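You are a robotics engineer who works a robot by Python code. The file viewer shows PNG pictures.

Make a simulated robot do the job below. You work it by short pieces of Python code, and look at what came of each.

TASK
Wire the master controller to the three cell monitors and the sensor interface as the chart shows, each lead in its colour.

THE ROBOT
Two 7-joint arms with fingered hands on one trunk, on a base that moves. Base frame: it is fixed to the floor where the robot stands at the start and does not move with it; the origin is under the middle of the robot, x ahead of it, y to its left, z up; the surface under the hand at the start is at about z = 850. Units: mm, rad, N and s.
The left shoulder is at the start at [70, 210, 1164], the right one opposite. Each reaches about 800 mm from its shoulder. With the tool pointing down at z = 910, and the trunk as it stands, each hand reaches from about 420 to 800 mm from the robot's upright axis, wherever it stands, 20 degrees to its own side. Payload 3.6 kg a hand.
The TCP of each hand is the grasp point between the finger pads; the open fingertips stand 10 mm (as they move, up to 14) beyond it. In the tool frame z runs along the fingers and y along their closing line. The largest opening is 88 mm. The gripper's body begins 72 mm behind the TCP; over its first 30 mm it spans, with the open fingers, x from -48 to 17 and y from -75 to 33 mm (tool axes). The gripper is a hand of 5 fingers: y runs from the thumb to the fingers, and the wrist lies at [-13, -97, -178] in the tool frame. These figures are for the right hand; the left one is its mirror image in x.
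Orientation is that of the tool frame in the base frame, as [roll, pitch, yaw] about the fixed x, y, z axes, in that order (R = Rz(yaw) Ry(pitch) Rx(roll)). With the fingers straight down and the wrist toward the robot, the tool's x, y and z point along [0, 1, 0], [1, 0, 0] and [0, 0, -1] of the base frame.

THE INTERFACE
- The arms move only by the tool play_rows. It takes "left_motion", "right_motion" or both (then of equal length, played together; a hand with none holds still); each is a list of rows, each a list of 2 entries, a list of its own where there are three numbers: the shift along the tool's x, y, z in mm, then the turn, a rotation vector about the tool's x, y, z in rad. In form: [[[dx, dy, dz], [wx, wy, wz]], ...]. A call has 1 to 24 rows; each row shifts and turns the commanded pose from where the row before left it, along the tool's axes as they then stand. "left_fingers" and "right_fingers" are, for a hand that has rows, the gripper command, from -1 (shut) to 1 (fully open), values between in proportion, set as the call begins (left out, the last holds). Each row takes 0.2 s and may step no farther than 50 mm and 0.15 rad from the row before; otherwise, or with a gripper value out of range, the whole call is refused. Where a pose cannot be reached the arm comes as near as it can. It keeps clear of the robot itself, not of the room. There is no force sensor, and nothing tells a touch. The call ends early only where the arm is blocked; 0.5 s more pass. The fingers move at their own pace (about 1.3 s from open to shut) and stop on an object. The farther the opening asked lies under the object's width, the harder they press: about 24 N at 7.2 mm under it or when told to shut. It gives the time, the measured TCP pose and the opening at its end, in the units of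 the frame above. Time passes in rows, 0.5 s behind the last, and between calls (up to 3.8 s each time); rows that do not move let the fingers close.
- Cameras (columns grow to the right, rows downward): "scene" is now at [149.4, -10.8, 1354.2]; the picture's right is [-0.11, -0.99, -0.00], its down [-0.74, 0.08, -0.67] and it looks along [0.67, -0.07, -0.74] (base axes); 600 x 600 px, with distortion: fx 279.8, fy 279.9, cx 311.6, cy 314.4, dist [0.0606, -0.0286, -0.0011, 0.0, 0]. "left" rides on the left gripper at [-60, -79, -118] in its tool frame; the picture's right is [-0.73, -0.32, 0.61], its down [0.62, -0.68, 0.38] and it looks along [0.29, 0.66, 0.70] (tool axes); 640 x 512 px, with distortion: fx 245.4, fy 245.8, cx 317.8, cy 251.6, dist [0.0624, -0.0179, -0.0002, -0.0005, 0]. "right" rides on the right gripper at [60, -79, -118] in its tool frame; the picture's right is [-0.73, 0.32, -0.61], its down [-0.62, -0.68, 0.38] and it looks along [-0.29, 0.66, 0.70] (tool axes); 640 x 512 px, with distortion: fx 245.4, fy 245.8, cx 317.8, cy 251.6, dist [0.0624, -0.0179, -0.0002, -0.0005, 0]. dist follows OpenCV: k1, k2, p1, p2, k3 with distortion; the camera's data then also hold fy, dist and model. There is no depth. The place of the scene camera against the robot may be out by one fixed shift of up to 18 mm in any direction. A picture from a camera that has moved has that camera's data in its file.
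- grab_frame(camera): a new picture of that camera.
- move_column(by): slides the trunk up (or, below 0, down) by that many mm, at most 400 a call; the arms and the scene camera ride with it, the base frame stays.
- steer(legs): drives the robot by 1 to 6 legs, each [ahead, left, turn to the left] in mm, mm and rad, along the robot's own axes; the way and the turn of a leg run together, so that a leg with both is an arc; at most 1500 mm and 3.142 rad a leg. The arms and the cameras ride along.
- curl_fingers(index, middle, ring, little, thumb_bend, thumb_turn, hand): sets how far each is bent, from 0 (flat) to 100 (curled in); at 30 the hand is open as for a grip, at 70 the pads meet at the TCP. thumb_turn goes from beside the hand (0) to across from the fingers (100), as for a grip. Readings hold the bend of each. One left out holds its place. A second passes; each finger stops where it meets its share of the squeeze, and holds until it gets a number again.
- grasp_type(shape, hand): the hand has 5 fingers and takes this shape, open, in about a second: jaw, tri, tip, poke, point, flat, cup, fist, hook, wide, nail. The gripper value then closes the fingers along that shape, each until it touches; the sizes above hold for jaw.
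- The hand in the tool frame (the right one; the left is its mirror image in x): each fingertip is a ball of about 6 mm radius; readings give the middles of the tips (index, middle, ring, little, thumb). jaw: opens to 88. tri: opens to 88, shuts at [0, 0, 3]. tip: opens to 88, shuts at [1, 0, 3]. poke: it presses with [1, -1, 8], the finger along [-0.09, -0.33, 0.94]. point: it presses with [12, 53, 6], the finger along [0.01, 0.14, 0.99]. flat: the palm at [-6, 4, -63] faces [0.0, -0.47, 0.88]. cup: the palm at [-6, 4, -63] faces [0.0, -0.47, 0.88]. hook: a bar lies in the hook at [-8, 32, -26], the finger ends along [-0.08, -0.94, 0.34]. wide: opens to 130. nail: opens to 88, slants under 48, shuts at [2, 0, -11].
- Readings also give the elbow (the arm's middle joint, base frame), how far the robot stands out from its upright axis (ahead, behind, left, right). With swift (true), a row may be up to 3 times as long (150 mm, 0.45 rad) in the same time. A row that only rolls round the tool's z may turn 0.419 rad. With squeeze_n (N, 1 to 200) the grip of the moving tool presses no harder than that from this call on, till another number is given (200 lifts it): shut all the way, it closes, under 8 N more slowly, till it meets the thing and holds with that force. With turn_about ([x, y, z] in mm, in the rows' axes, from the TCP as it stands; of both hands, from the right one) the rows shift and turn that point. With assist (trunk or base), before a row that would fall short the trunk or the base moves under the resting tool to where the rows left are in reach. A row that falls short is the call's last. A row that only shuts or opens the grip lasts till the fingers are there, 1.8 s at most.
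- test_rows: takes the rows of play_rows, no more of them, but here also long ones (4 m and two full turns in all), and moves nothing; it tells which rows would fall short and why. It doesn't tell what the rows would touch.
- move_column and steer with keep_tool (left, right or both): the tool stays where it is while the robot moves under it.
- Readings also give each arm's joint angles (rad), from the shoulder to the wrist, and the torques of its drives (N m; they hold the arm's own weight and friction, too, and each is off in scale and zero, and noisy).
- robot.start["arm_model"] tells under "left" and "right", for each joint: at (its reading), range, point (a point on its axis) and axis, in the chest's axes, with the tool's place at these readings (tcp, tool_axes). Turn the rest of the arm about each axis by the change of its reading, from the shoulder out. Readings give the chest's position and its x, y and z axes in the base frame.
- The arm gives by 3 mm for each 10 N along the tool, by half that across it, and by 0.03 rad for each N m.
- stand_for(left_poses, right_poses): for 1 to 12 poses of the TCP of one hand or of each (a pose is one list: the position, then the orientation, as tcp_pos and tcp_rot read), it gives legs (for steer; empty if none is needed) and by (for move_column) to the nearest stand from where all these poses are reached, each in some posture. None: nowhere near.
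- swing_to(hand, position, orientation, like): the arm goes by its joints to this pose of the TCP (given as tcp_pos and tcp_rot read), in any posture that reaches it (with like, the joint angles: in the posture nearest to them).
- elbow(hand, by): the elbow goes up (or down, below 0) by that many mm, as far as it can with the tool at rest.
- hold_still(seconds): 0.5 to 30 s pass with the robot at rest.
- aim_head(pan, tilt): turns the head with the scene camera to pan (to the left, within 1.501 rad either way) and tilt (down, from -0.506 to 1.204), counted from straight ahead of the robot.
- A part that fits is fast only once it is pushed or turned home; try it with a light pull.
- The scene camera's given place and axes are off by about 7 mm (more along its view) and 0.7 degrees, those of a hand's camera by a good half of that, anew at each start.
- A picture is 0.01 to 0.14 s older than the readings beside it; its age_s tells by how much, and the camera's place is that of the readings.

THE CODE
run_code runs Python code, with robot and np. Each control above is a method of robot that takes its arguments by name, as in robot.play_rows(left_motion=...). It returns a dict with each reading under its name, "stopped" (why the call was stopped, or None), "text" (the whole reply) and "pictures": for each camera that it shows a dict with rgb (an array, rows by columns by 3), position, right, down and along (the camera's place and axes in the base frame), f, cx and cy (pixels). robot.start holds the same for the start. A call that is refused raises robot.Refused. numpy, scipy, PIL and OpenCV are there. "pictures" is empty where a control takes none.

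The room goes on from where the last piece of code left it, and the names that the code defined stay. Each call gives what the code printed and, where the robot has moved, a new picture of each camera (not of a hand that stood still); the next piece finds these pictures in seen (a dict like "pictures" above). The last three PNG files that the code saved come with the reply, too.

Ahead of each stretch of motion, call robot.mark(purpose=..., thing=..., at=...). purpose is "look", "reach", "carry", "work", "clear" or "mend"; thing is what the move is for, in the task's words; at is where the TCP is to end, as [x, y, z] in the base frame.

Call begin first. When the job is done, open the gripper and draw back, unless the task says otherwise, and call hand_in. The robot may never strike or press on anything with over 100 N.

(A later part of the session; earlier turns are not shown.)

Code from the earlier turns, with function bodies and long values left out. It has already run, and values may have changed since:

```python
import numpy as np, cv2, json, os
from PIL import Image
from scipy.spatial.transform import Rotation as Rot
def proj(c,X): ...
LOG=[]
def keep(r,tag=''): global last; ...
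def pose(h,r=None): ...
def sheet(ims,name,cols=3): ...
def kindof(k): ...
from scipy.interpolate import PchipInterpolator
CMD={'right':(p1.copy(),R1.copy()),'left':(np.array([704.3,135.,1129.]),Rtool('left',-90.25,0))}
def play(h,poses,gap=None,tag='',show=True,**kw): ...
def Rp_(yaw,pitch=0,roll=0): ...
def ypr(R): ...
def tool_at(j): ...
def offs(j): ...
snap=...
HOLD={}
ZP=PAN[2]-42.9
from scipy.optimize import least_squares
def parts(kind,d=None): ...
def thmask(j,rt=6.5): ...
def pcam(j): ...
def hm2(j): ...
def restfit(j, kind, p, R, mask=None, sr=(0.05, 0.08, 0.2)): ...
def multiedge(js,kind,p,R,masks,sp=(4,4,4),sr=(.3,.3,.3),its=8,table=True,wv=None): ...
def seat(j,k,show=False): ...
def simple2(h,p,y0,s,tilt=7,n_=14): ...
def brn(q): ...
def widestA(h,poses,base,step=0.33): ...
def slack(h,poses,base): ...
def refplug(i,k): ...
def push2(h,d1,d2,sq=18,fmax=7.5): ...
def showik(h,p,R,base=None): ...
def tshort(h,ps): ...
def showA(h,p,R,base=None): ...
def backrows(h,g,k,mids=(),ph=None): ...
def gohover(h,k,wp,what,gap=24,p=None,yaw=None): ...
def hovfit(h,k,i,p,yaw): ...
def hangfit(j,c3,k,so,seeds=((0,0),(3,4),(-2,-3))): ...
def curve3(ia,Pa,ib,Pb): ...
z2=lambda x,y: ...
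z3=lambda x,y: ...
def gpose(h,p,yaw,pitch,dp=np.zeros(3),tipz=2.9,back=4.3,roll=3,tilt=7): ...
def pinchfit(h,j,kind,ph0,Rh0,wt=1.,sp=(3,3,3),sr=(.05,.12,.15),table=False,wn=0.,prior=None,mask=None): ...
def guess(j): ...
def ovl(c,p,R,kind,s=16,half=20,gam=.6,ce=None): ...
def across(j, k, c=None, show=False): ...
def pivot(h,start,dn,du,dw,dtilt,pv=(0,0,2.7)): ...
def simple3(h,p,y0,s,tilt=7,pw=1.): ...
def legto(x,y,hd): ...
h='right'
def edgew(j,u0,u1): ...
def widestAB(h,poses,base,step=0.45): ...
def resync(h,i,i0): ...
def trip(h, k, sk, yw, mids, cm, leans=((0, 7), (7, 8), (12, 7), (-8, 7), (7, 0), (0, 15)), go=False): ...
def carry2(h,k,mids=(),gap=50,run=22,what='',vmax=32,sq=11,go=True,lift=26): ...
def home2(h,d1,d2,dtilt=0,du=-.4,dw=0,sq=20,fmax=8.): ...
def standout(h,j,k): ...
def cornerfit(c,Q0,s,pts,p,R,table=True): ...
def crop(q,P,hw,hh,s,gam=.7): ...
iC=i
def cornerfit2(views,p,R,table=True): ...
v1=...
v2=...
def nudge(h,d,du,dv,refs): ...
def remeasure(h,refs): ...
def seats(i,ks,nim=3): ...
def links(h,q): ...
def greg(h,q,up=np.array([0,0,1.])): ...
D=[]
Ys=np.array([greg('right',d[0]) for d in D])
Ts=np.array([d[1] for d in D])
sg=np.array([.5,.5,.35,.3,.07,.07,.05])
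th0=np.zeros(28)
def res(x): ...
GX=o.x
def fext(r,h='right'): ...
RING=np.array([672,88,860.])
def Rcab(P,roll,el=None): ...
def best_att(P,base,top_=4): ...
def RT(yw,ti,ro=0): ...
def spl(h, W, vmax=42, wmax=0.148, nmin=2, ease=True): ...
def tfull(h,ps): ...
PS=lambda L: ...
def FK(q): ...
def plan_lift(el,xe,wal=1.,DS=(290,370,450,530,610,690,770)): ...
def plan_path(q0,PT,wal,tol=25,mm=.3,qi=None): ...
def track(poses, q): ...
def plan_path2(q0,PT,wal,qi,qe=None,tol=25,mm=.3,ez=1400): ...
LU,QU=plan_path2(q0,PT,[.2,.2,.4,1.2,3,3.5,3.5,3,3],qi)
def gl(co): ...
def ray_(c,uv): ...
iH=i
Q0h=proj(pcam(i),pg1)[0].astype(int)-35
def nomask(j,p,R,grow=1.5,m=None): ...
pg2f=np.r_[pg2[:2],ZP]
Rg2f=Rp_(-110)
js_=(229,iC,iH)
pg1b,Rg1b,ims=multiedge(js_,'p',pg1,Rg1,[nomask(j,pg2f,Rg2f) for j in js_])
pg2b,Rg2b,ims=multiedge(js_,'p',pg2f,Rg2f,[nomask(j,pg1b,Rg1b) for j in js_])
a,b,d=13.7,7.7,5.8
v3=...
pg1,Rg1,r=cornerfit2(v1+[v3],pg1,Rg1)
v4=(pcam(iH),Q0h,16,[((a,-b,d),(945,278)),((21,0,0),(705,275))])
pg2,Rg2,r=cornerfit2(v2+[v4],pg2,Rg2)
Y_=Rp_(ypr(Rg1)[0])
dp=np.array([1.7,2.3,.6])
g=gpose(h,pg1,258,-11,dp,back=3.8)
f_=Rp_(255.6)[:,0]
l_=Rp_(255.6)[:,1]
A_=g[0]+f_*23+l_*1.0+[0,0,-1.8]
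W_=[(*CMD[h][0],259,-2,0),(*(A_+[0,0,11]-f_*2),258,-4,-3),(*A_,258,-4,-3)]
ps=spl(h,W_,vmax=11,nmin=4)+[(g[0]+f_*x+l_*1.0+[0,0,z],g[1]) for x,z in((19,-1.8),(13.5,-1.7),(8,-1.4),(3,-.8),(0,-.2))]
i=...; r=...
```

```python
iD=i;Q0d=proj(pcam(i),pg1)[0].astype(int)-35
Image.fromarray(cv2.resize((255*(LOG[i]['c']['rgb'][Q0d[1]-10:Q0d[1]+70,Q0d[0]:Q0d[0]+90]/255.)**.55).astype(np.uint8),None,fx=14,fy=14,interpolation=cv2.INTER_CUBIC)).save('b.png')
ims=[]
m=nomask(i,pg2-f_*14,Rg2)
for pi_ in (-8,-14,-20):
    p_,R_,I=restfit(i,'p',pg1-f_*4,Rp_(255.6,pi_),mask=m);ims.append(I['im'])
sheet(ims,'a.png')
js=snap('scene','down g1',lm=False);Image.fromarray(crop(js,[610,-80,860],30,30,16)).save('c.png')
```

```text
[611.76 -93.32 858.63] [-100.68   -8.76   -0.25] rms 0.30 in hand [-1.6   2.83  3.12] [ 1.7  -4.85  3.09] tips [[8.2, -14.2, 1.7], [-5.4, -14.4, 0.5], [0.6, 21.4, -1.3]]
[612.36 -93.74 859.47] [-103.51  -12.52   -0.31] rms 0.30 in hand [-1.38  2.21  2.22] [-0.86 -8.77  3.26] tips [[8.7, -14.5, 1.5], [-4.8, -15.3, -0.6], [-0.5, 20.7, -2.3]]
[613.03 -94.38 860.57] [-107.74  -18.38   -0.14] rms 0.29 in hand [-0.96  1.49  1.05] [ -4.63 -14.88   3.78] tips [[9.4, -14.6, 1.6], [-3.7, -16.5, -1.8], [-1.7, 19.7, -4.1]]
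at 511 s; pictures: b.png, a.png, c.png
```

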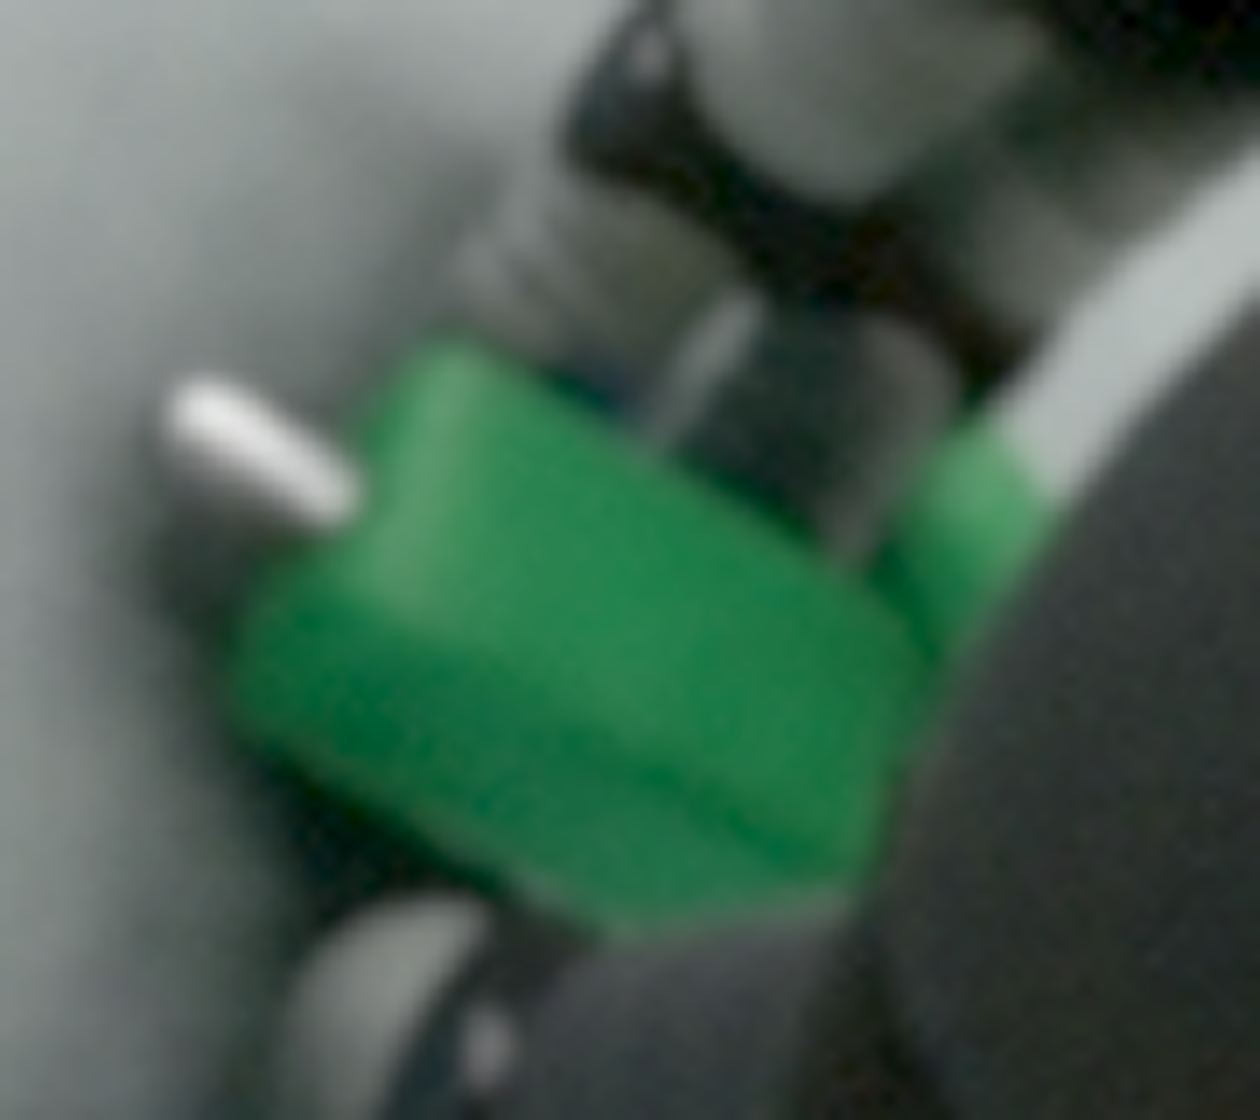

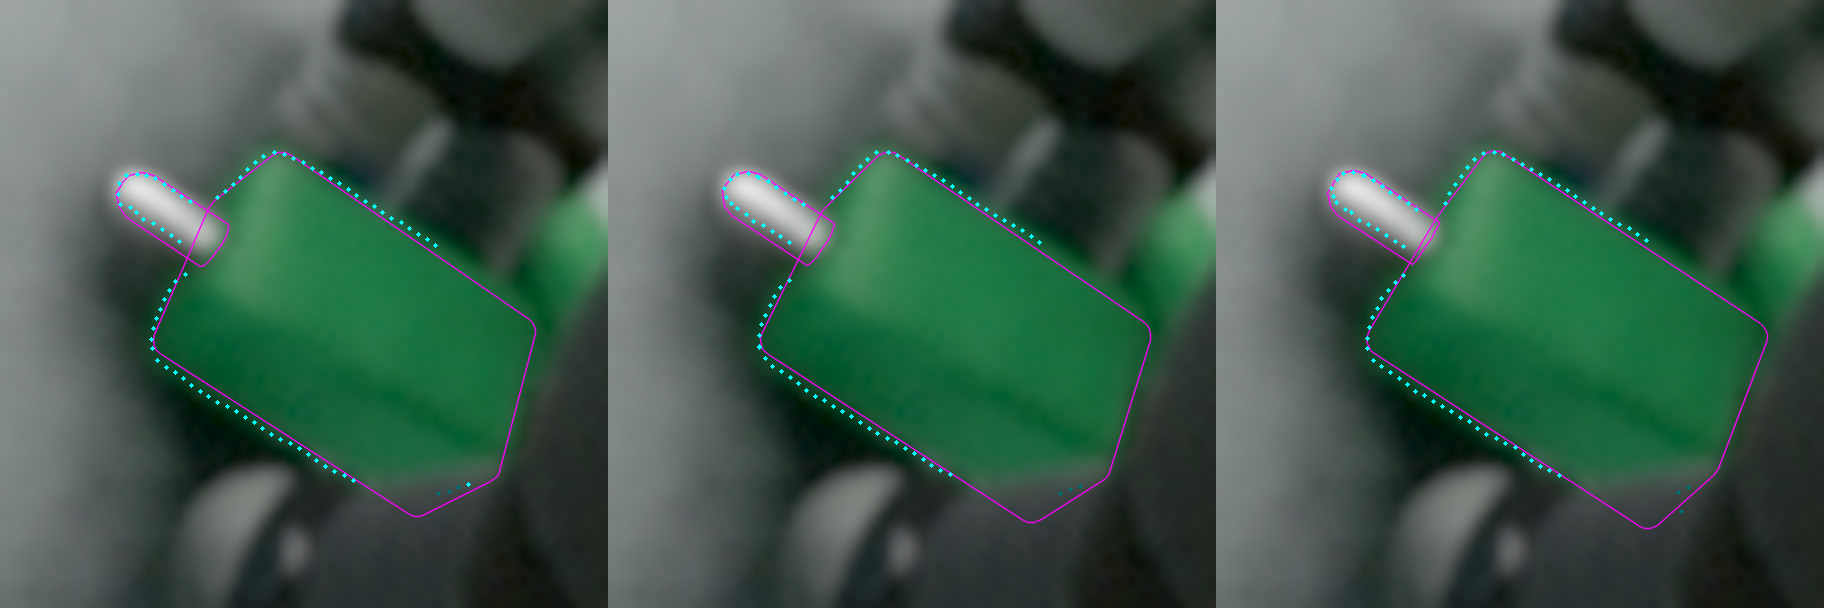

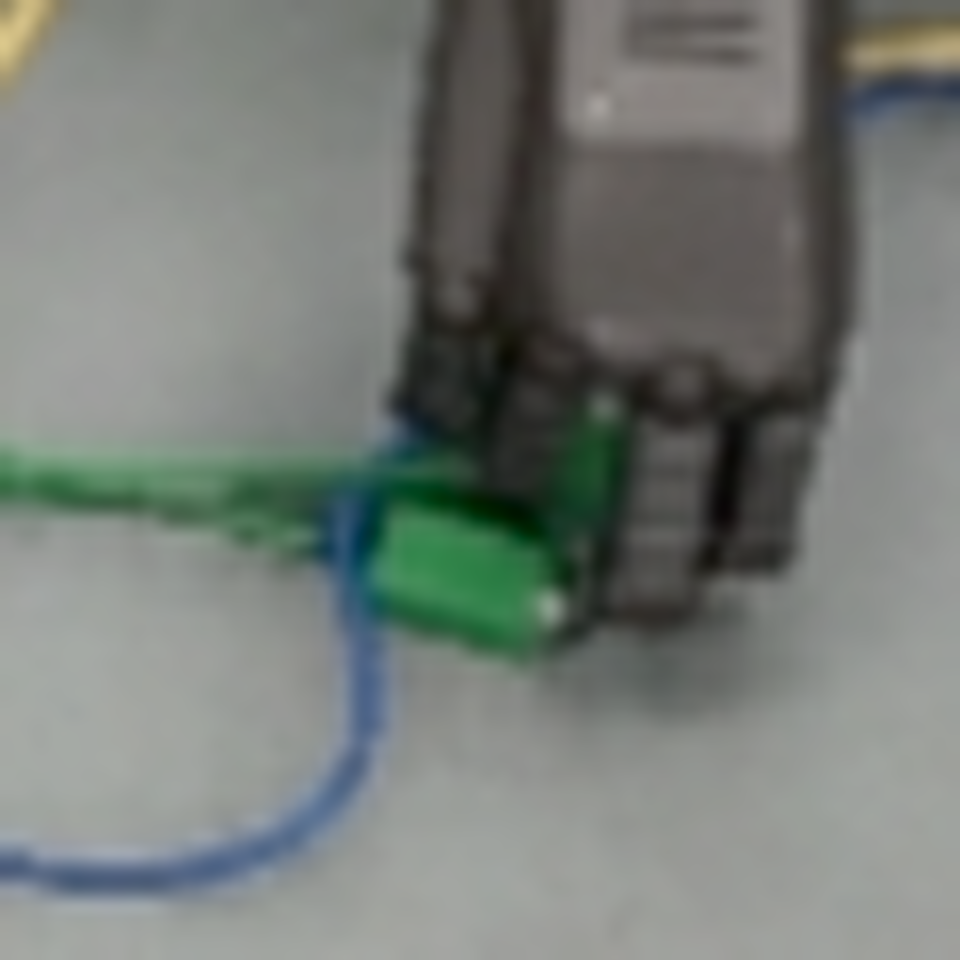

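```python
cp,cR=CMD[h];ps=[(cp-l_*2.0-f_*.6,cR),(cp-l_*2.3-f_*3.2+[0,0,.8],cR),(cp-l_*2.3-f_*5+[0,0,1.6],cR)]
r=play(h,ps,tag='shift g1');print(fext(r));i=snap(h,'shift g1',free=False);ims=[]
m=nomask(i,pg2-f_*20,Rg2)
for pi_ in (-9,-14):
    p_,R_,I=restfit(i,'p',np.array([612,-93.5,859.]),Rp_(257,pi_),mask=m);ims.append(I['im'])
sheet(ims,'a.png')
```

```text
t 512.2 stop None | read-cmd [ 2.78  2.61 -0.71] [-0.13  0.45 -0.07] gap 21.5 
  q [1.292, 0.321, -2.22, 0.862, -0.771, 1.398, 0.475] tau [14.32, 0.3, 4.15, -1.2, 0.35, 0.48, 0.03] 
  tips [[7.1, 16.9, 2.9], [-7.0, 15.5, 2.7], [0.7, -16.9, 2.4]] chest [159.8, 88.0, 1321.6]
[-0.51  1.06  0.25]
[613.95 -92.03 859.51] [-104.53  -13.95   -0.49] rms 0.30 in hand [1.84 0.41 3.27] [ -1.78 -10.26   3.1 ] tips [[5.6, -16.2, 2.3], [-8.3, -15.4, -0.1], [-1.8, 17.3, -0.4]]
[614.28 -92.38 859.98] [-105.99  -15.84   -0.42] rms 0.29 in hand [2.08 0.05 2.76] [ -3.09 -12.24   3.29] tips [[5.8, -16.5, 2.1], [-8.1, -16.0, -0.8], [-2.3, 16.8, -1.1]]
at 512 s; pictures: scene, right, a.png
```

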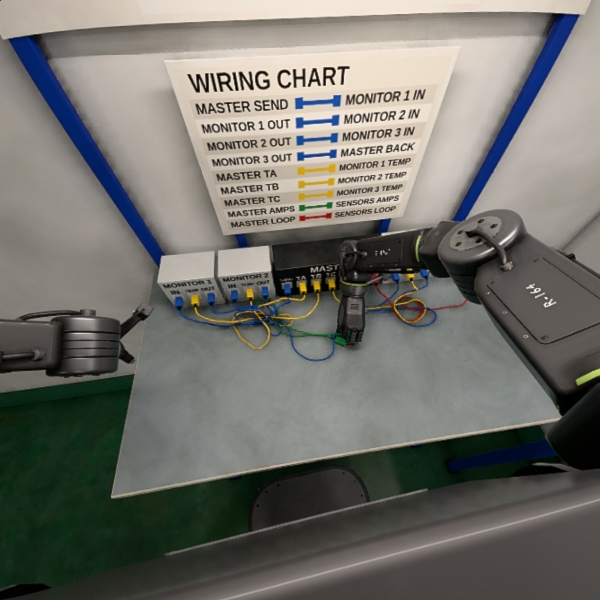

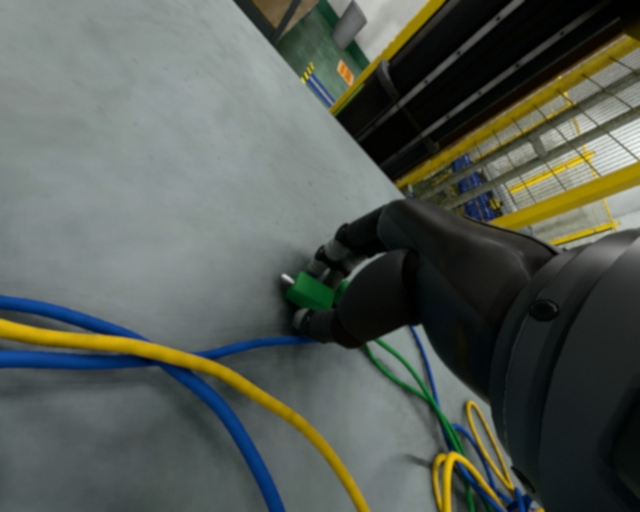

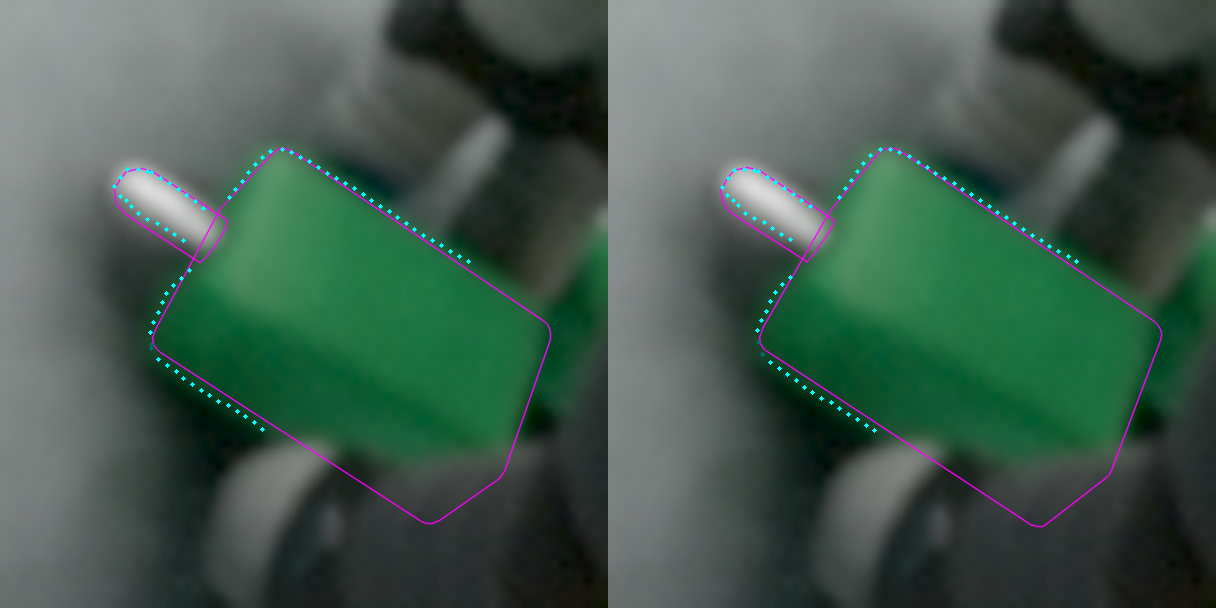

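```python
cp,cR=CMD[h];R_=RT(258,-7,-3);X=cp+cR[:,2]*3-f_*2.9+[0,0,.9]
ps=[(cp-f_*1.6+[0,0,.4],RT(258,-5.5,-3)),(X-R_[:,2]*3,R_)];t=tshort(h,ps);print(t)
r=play(h,ps,tag='shift g1',show=False);i=snap(h,'shift g1',free=False);m=nomask(i,pg2-f_*22,Rg2)
p_,R_,I0=restfit(i,'p',np.array([614,-92,859.5]),Rp_(255,-14),mask=m);pre=(p_,R_)
pt,Rt=tool_at(i);xh=(Rt.T@(p_-pt))[0]
if 2.8<xh<5.6:
    r=play(h,[CMD[h]],gap=0,squeeze_n=8,tag='close g1');print(fext(r));i=snap(h,'closed g1',free=False);m=nomask(i,pg2-f_*22,Rg2);ims=[I0['im']]
    for pi_ in (-10,-16):
        p_,R_,I=restfit(i,'p',pre[0],Rp_(257,pi_),mask=m);ims.append(I['im'])
    sheet(ims,'a.png')
```

```text
OK
[612.79 -90.77 859.75] [-105.12  -14.05   -0.58] rms 0.28 in hand [4.4  1.16 4.03] [-2.61 -7.51  3.19] tips [[3.2, -15.5, 2.4], [-11.0, -15.2, -0.2], [-4.7, 17.9, 0.0]]
t 514.6 stop None | read-cmd [ 2.09  2.05 -0.99] [-0.22  0.41 -0.  ] gap 13.5 
  q [1.285, 0.339, -2.197, 0.867, -0.761, 1.391, 0.436] tau [14.95, 0.49, 3.81, -0.8, 0.42, 0.33, 0.1] 
  tips [[6.7, 12.7, 3.1], [-6.8, 13.0, 3.7], [0.0, -10.8, 2.0]] chest [159.9, 87.9, 1321.7]
[-0.22  1.25  0.11]
[612.24 -90.1  859.26] [-105.06  -12.33   -0.36] rms 0.29 in hand [4.01 1.87 4.64] [-2.65 -5.79  3.42] tips [[3.0, -10.6, 2.5], [-10.3, -11.6, 0.6], [-4.8, 12.6, 1.4]]
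[612.9  -90.67 860.11] [-108.43  -16.24   -0.33] rms 0.28 in hand [4.32 1.16 3.7 ] [-5.66 -9.91  3.86] tips [[3.3, -11.1, 2.0], [-9.8, -13.0, -0.8], [-5.7, 11.5, -0.0]]
at 515 s; pictures: scene, right, a.png
```

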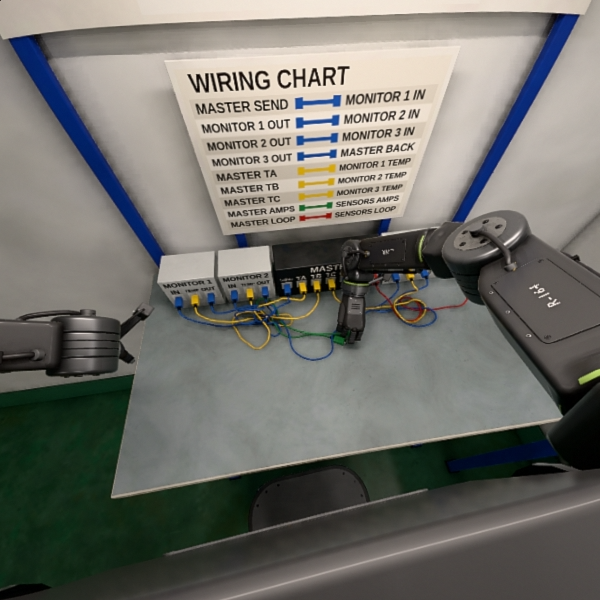

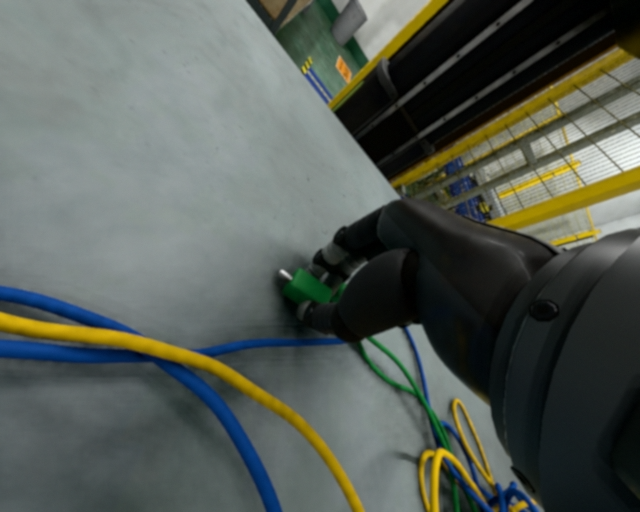

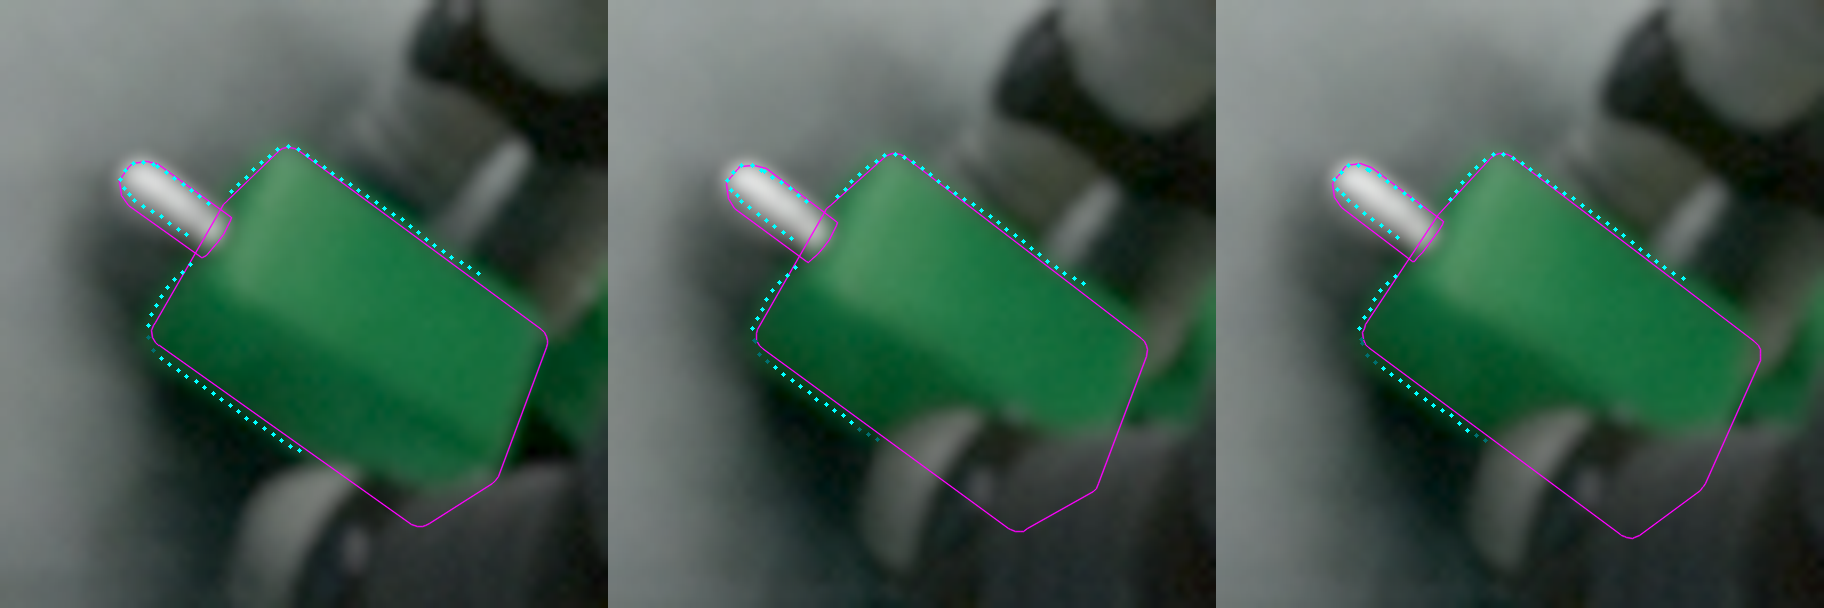

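```python
iG=i;p_,R_,I=restfit(i,'p',pre[0],Rp_(258,-9),mask=m,sr=(.05,.02,.2));pt,Rt=tool_at(i);HOLD[h]=dict(k='g1',i=i,table=(Rt.T@(p_-pt),Rt.T@R_),free=(Rt.T@(p_-pt),Rt.T@R_),dil=I['dil']);H=HOLD[h];print('tip',H['table'][0]+H['table'][1][:,0]*23,kindof('g1'))
from scipy.spatial.transform import RotationSpline
def dense(poses,N=600):
    P_=np.array([p for p,R in poses]);Rs=Rot.from_matrix([R for p,R in poses]);dt=np.maximum(np.linalg.norm(np.diff(P_,axis=0),axis=1)/42,(Rs[:-1].inv()*Rs[1:]).magnitude()/.148);t=np.r_[0,np.cumsum(np.maximum(dt,1e-3))]
    tt=np.linspace(0,t[-1],N);return PchipInterpolator(t,P_)(tt),RotationSpline(t,Rs)(tt)
def part(DN_,a,b,vmax=30,wmax=.14):
    P_,Rs=DN_;c_=np.maximum(np.linalg.norm(np.diff(P_[a:b+1],axis=0),axis=1)/vmax,(Rs[a:b].inv()*Rs[a+1:b+1]).magnitude()/wmax);s_=np.r_[0,np.cumsum(c_)]
    for m_ in range(2,80):
        wt=np.ones(m_)
        if m_>=3: wt[0]=.7;wt[-1]=.5
        if wt.sum()>=s_[-1]: break
    ix=[a+int(np.argmin(np.abs(s_-x))) for x in np.cumsum(wt)/wt.sum()*s_[-1]];ix[-1]=b;return [(P_[x].copy(),Rs[x].as_matrix()) for x in ix]
LIFT=dense([CMD[h]]+PS([(610,-100,900,260,-2,4)])+LU);DL=np.linalg.norm(LIFT[0]-RING,axis=1);atD=lambda D_:int(np.argmax(DL>=D_)) if DL.max()>=D_ else len(DL)-1
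full=part(LIFT,0,599,vmax=48,wmax=.145);print(len(full),tshort(h,full[1::2]+[full[-1]]))
cur=atD(310);ps=part(LIFT,0,cur,vmax=30);t=tshort(h,ps[:24]);print(len(ps),t)
def watch(tag):
    js=snap('scene',tag,lm=False);print(tag,'D %.0f'%np.linalg.norm(pose(h)[0]-RING),'F',fext(last).round(1),'q',np.round(last['right_joint angles'],2).tolist(),np.array(last['right_fingertips'])[[0,1,4]].tolist())
    Image.fromarray(crop(js,[640,40,880],85,60,8,gam=.8)).save('a.png');return js
if t=='OK':
    robot.mark(purpose='work',thing='green lead, drawn out of the bundle',at=[540,60,1500])
    r=play(h,ps,gap=0,squeeze_n=14,tag='lift g1');watch('lift g1')
```

```text
[611.93 -89.89 858.76] [-102.86   -9.25   -0.47] rms 0.28 in hand [3.93 2.19 5.17] [-0.68 -2.57  3.04] tips [[2.8, -10.3, 2.8], [-10.7, -10.9, 1.6], [-4.2, 13.1, 2.3]]
tip [26.9   2.46  6.2 ] p
35 OK
21 OK
t 519.6 stop None | read-cmd [ 1.37  1.47 -0.17] [-0.4   0.1  -0.27] gap 12.2 
  q [1.438, 1.396, -1.859, 2.04, -1.121, 0.625, -1.71] tau [6.91, 2.04, 6.43, 1.32, 0.37, -0.35, 0.05] 
  tips [[6.5, 12.0, 3.2], [-6.4, 11.6, 3.1], [-0.3, -12.8, 1.9]] chest [157.5, 87.1, 1323.7]
lift g1 D 309 F [-0.8  0.3  2.2] q [1.44, 1.4, -1.86, 2.04, -1.12, 0.62, -1.71] [[6.5, 12.0, 3.2], [-6.4, 11.6, 3.1], [-0.3, -12.8, 1.9]]
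at 520 s; pictures: scene, right, a.png
```

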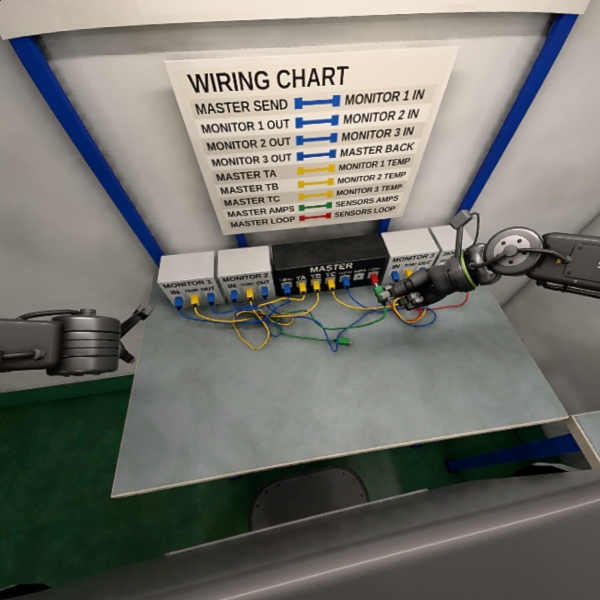

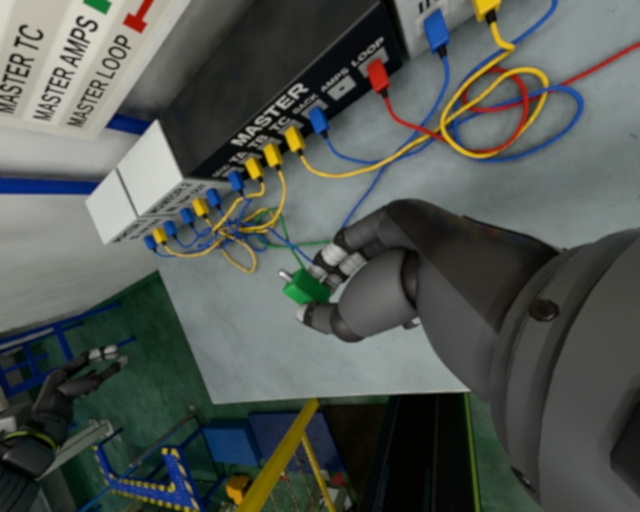

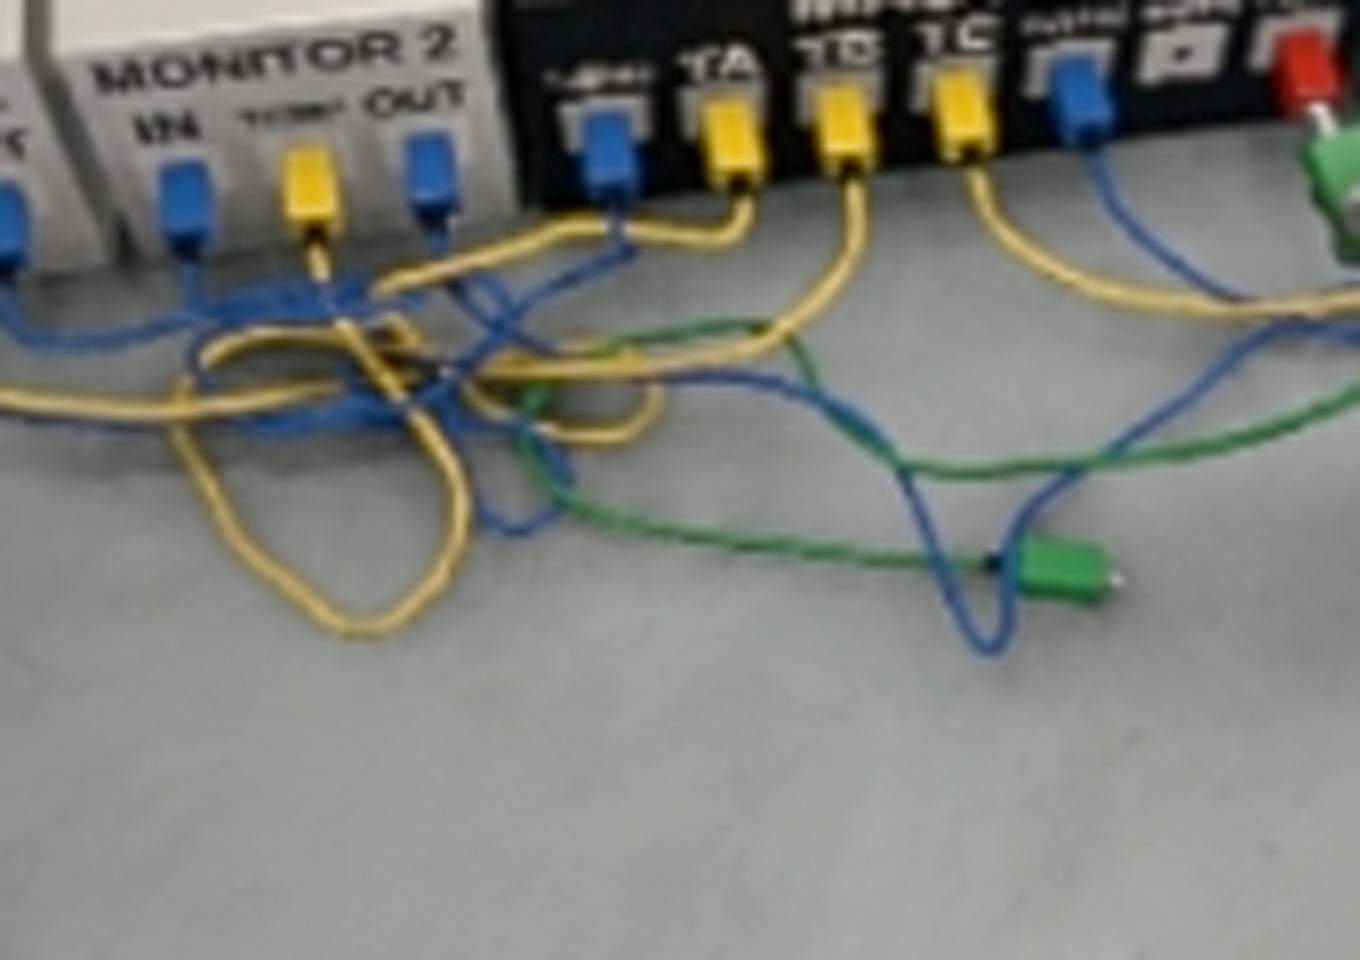

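```python
def refit_grav():
    global GX,Ys,Ts
    Ys=np.array([greg('right',d[0]) for d in D]);Ts=np.array([d[1] for d in D]);wt=np.array([4. if d[2]=='new' else 1. for d in D])[:,None]
    def res(x):
        th=x[:28];sc=1+x[28:35];of=x[35:];return np.r_[(((Ys@th)*sc+of-Ts)/sg*wt).ravel(),(th-th0),x[28:35]/.08,x[35:]/sg/2]
    GX=least_squares(res,GX,loss='soft_l1').x
D=[d for d in D if np.linalg.norm(fext({'right_joint angles':d[0],'right_joint torques':d[1]}))<2.5]
for q_ in (iH,len(LOG)-1):
    r_=LOG[q_]['r'];D.append((np.array(r_['right_joint angles']),np.array(r_['right_joint torques']),'new','right'))
refit_grav();print(fext(last))
def lift_to(D_,vmax=25):
    global cur
    b=atD(D_);ps=part(LIFT,cur,b,vmax=vmax);t=tshort(h,ps)
    if t!='OK': print(t);return
    play(h,ps,gap=0,tag='lift g1',show=False);cur=b;return watch('lift g1')
lift_to(400)
```

```text
[-0.2  -0.53  0.35]
lift g1 D 399 F [ 0.3 -0.2 -0.4] q [1.32, 1.35, -1.51, 2.22, -0.49, 0.37, -2.85] [[7.6, 10.3, 3.2], [-6.4, 11.6, 3.1], [-0.3, -12.8, 1.9]]
at 522 s; pictures: scene, right, a.png
```

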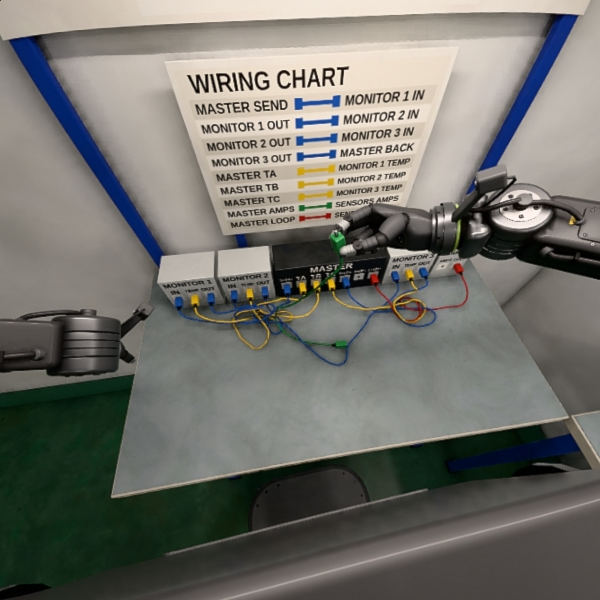

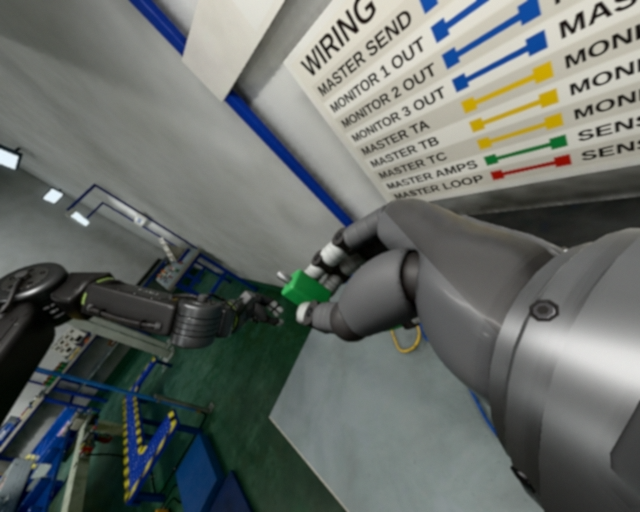

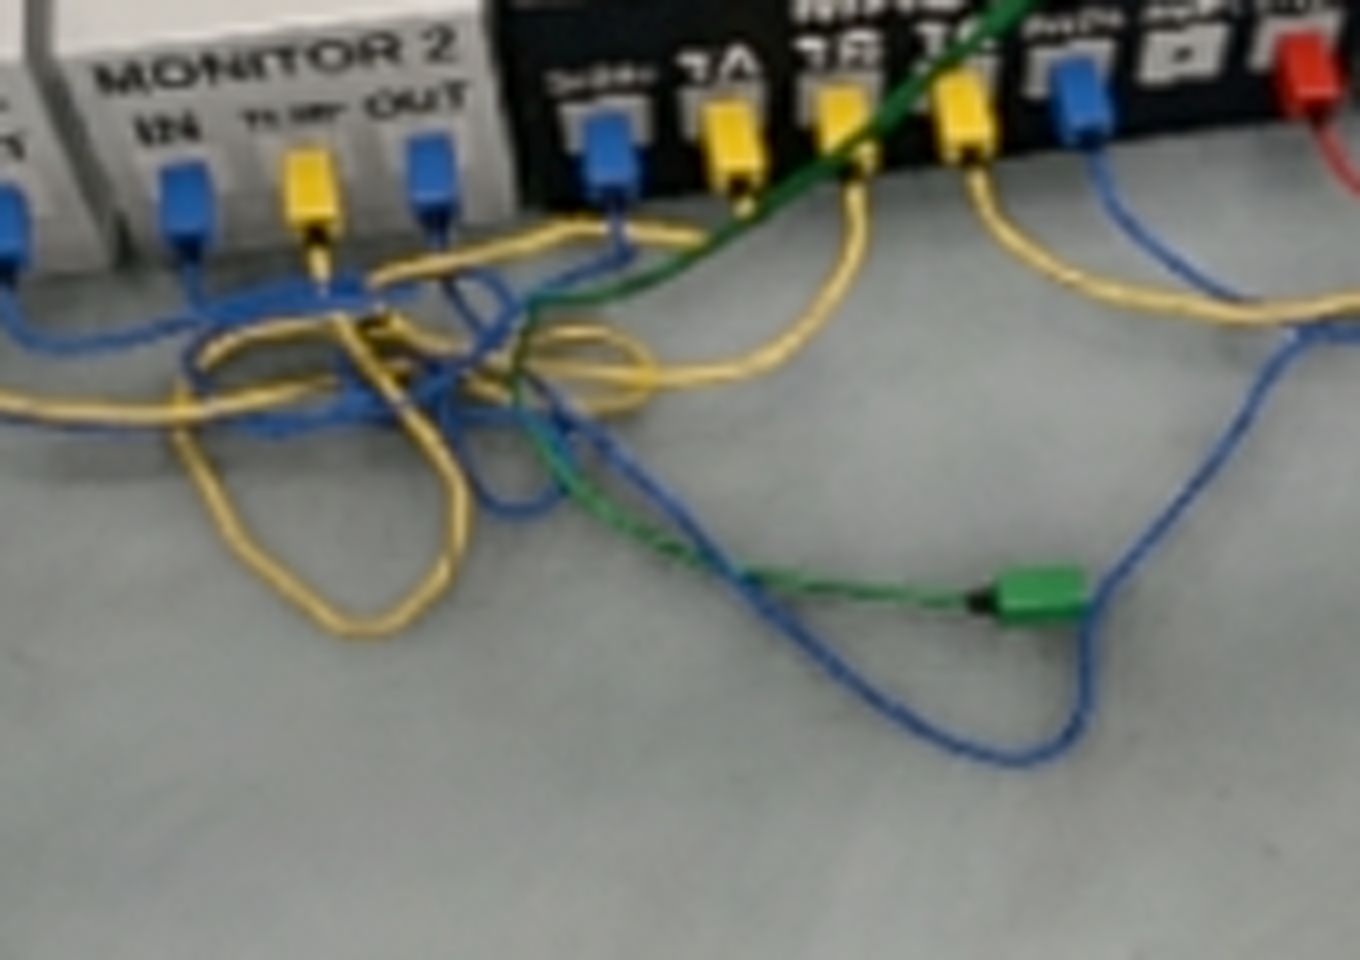

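```python
r_=last;D.append((np.array(r_['right_joint angles']),np.array(r_['right_joint torques']),'new','right'));refit_grav();print(fext(last))
lift_to(490)
```

```text
[-0.22 -0.6   0.12]
lift g1 D 489 F [0.1 0.7 1. ] q [1.05, 1.19, -0.98, 2.21, -0.5, 0.45, -2.77] [[7.6, 10.3, 3.2], [-6.4, 11.6, 3.1], [-0.3, -12.8, 1.9]]
at 525 s; pictures: scene, right, a.png
```

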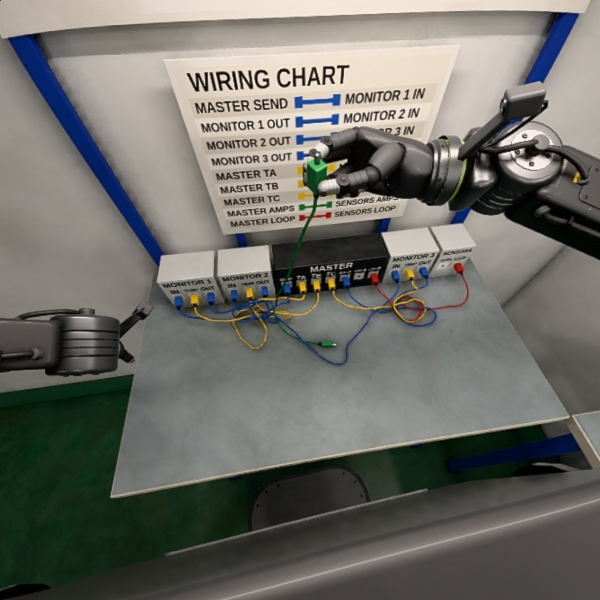

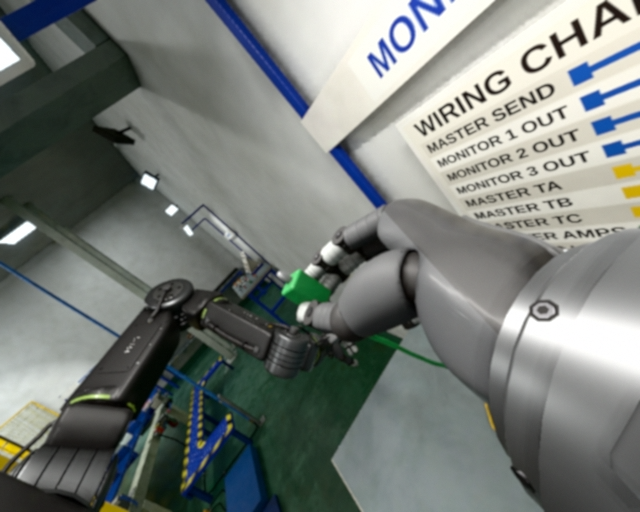

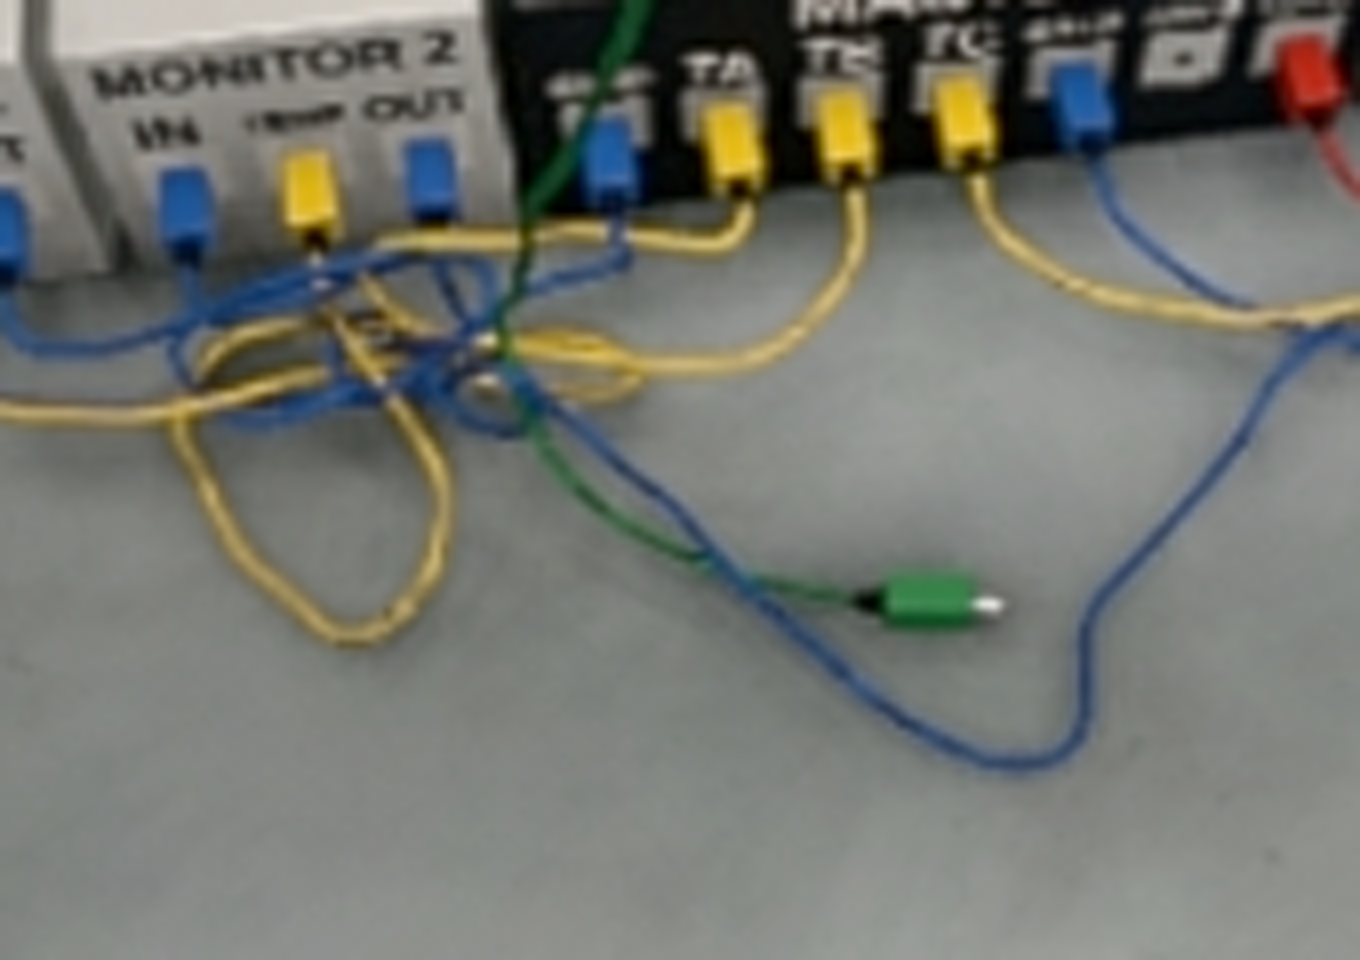

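```python
lift_to(570,vmax=20)
```

```text
lift g1 D 570 F [-0.3  0.7  1.7] q [1.12, 1.03, -0.84, 2.15, -0.52, 0.5, -2.64] [[7.6, 10.3, 3.2], [-6.4, 11.6, 3.1], [-0.3, -12.8, 1.9]]
at 526 s; pictures: scene, right, a.png
```

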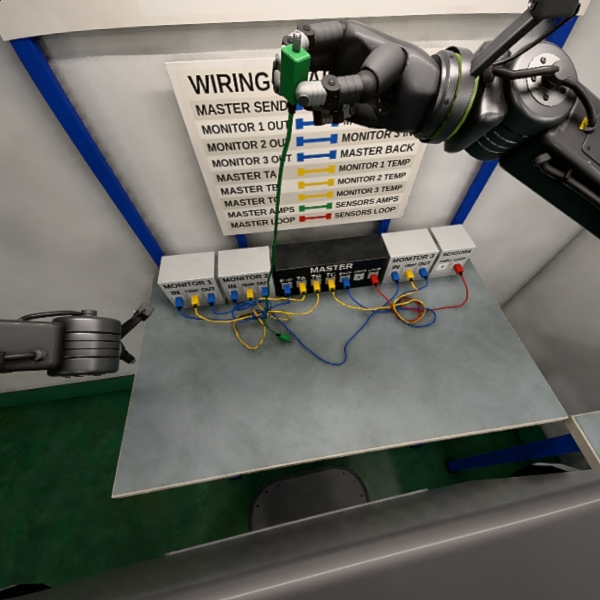

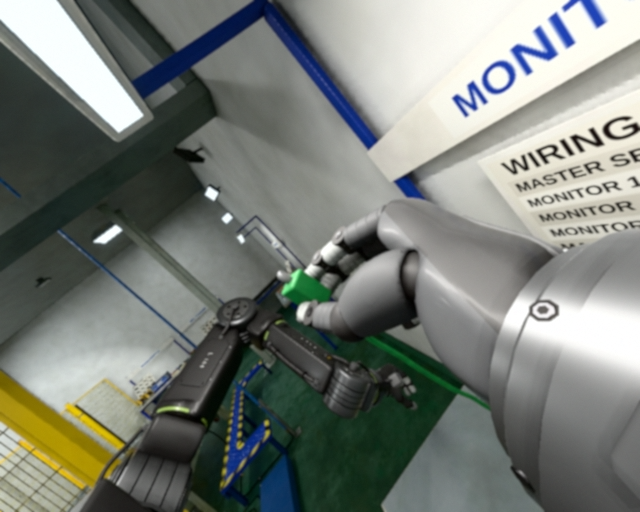

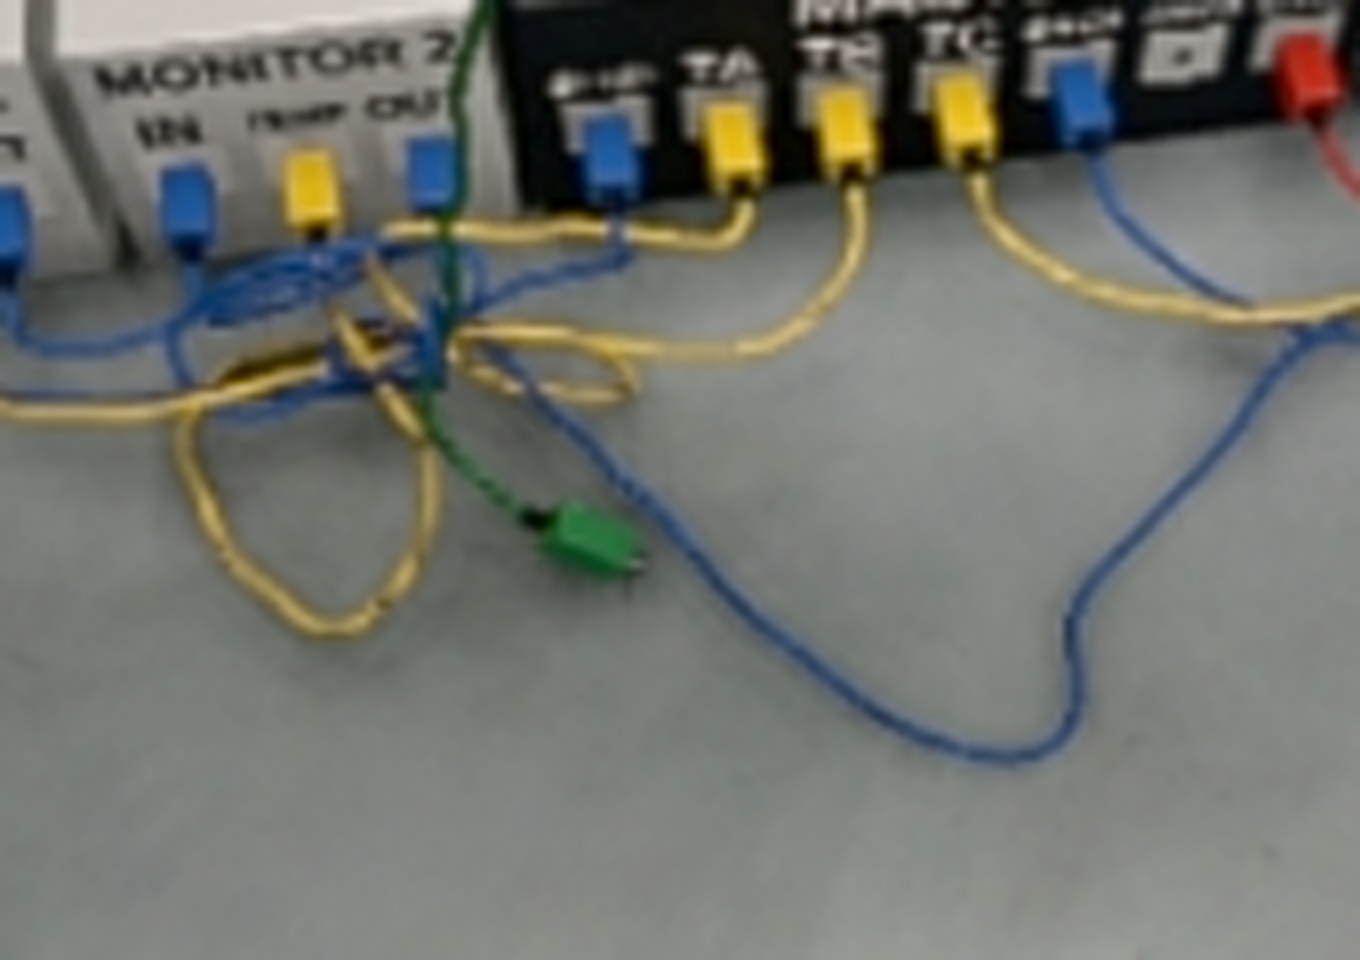

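```python
ir=[q for q,e in enumerate(LOG) if e['tag']=='lift g1' and e['cam']=='right'];print(ir)
c=robot.grab_frame(camera='right')['pictures']['right']
dr=ray_(c,(266,6));print('post top',c['position']+dr*(885-c['position'][0])/dr[0])
for uv in ((118,141),(153,116),(0,35),(72,0)):
    dr=ray_(c,uv);print(uv,[(c['position']+dr*(z-c['position'][2])/dr[2]).round() for z in (1730,1780)])
lift_to(612,vmax=15)
```

```text
[]
post top [ 885.    333.75 1769.57]
(118, 141) [array([ 534.,  349., 1730.]), array([ 534.,  432., 1780.])]
(153, 116) [array([ 600.,  344., 1730.]), array([ 612.,  426., 1780.])]
(0, 35) [array([ 527.,  159., 1730.]), array([ 526.,  208., 1780.])]
(72, 0) [array([ 592.,  160., 1730.]), array([ 603.,  209., 1780.])]
lift g1 D 611 F [0.4 0.1 1. ] q [1.23, 0.94, -0.83, 2.09, -0.52, 0.51, -2.58] [[7.6, 10.3, 3.2], [-7.0, 12.1, 1.9], [-0.3, -12.8, 1.9]]
at 528 s; pictures: scene, right, a.png
```

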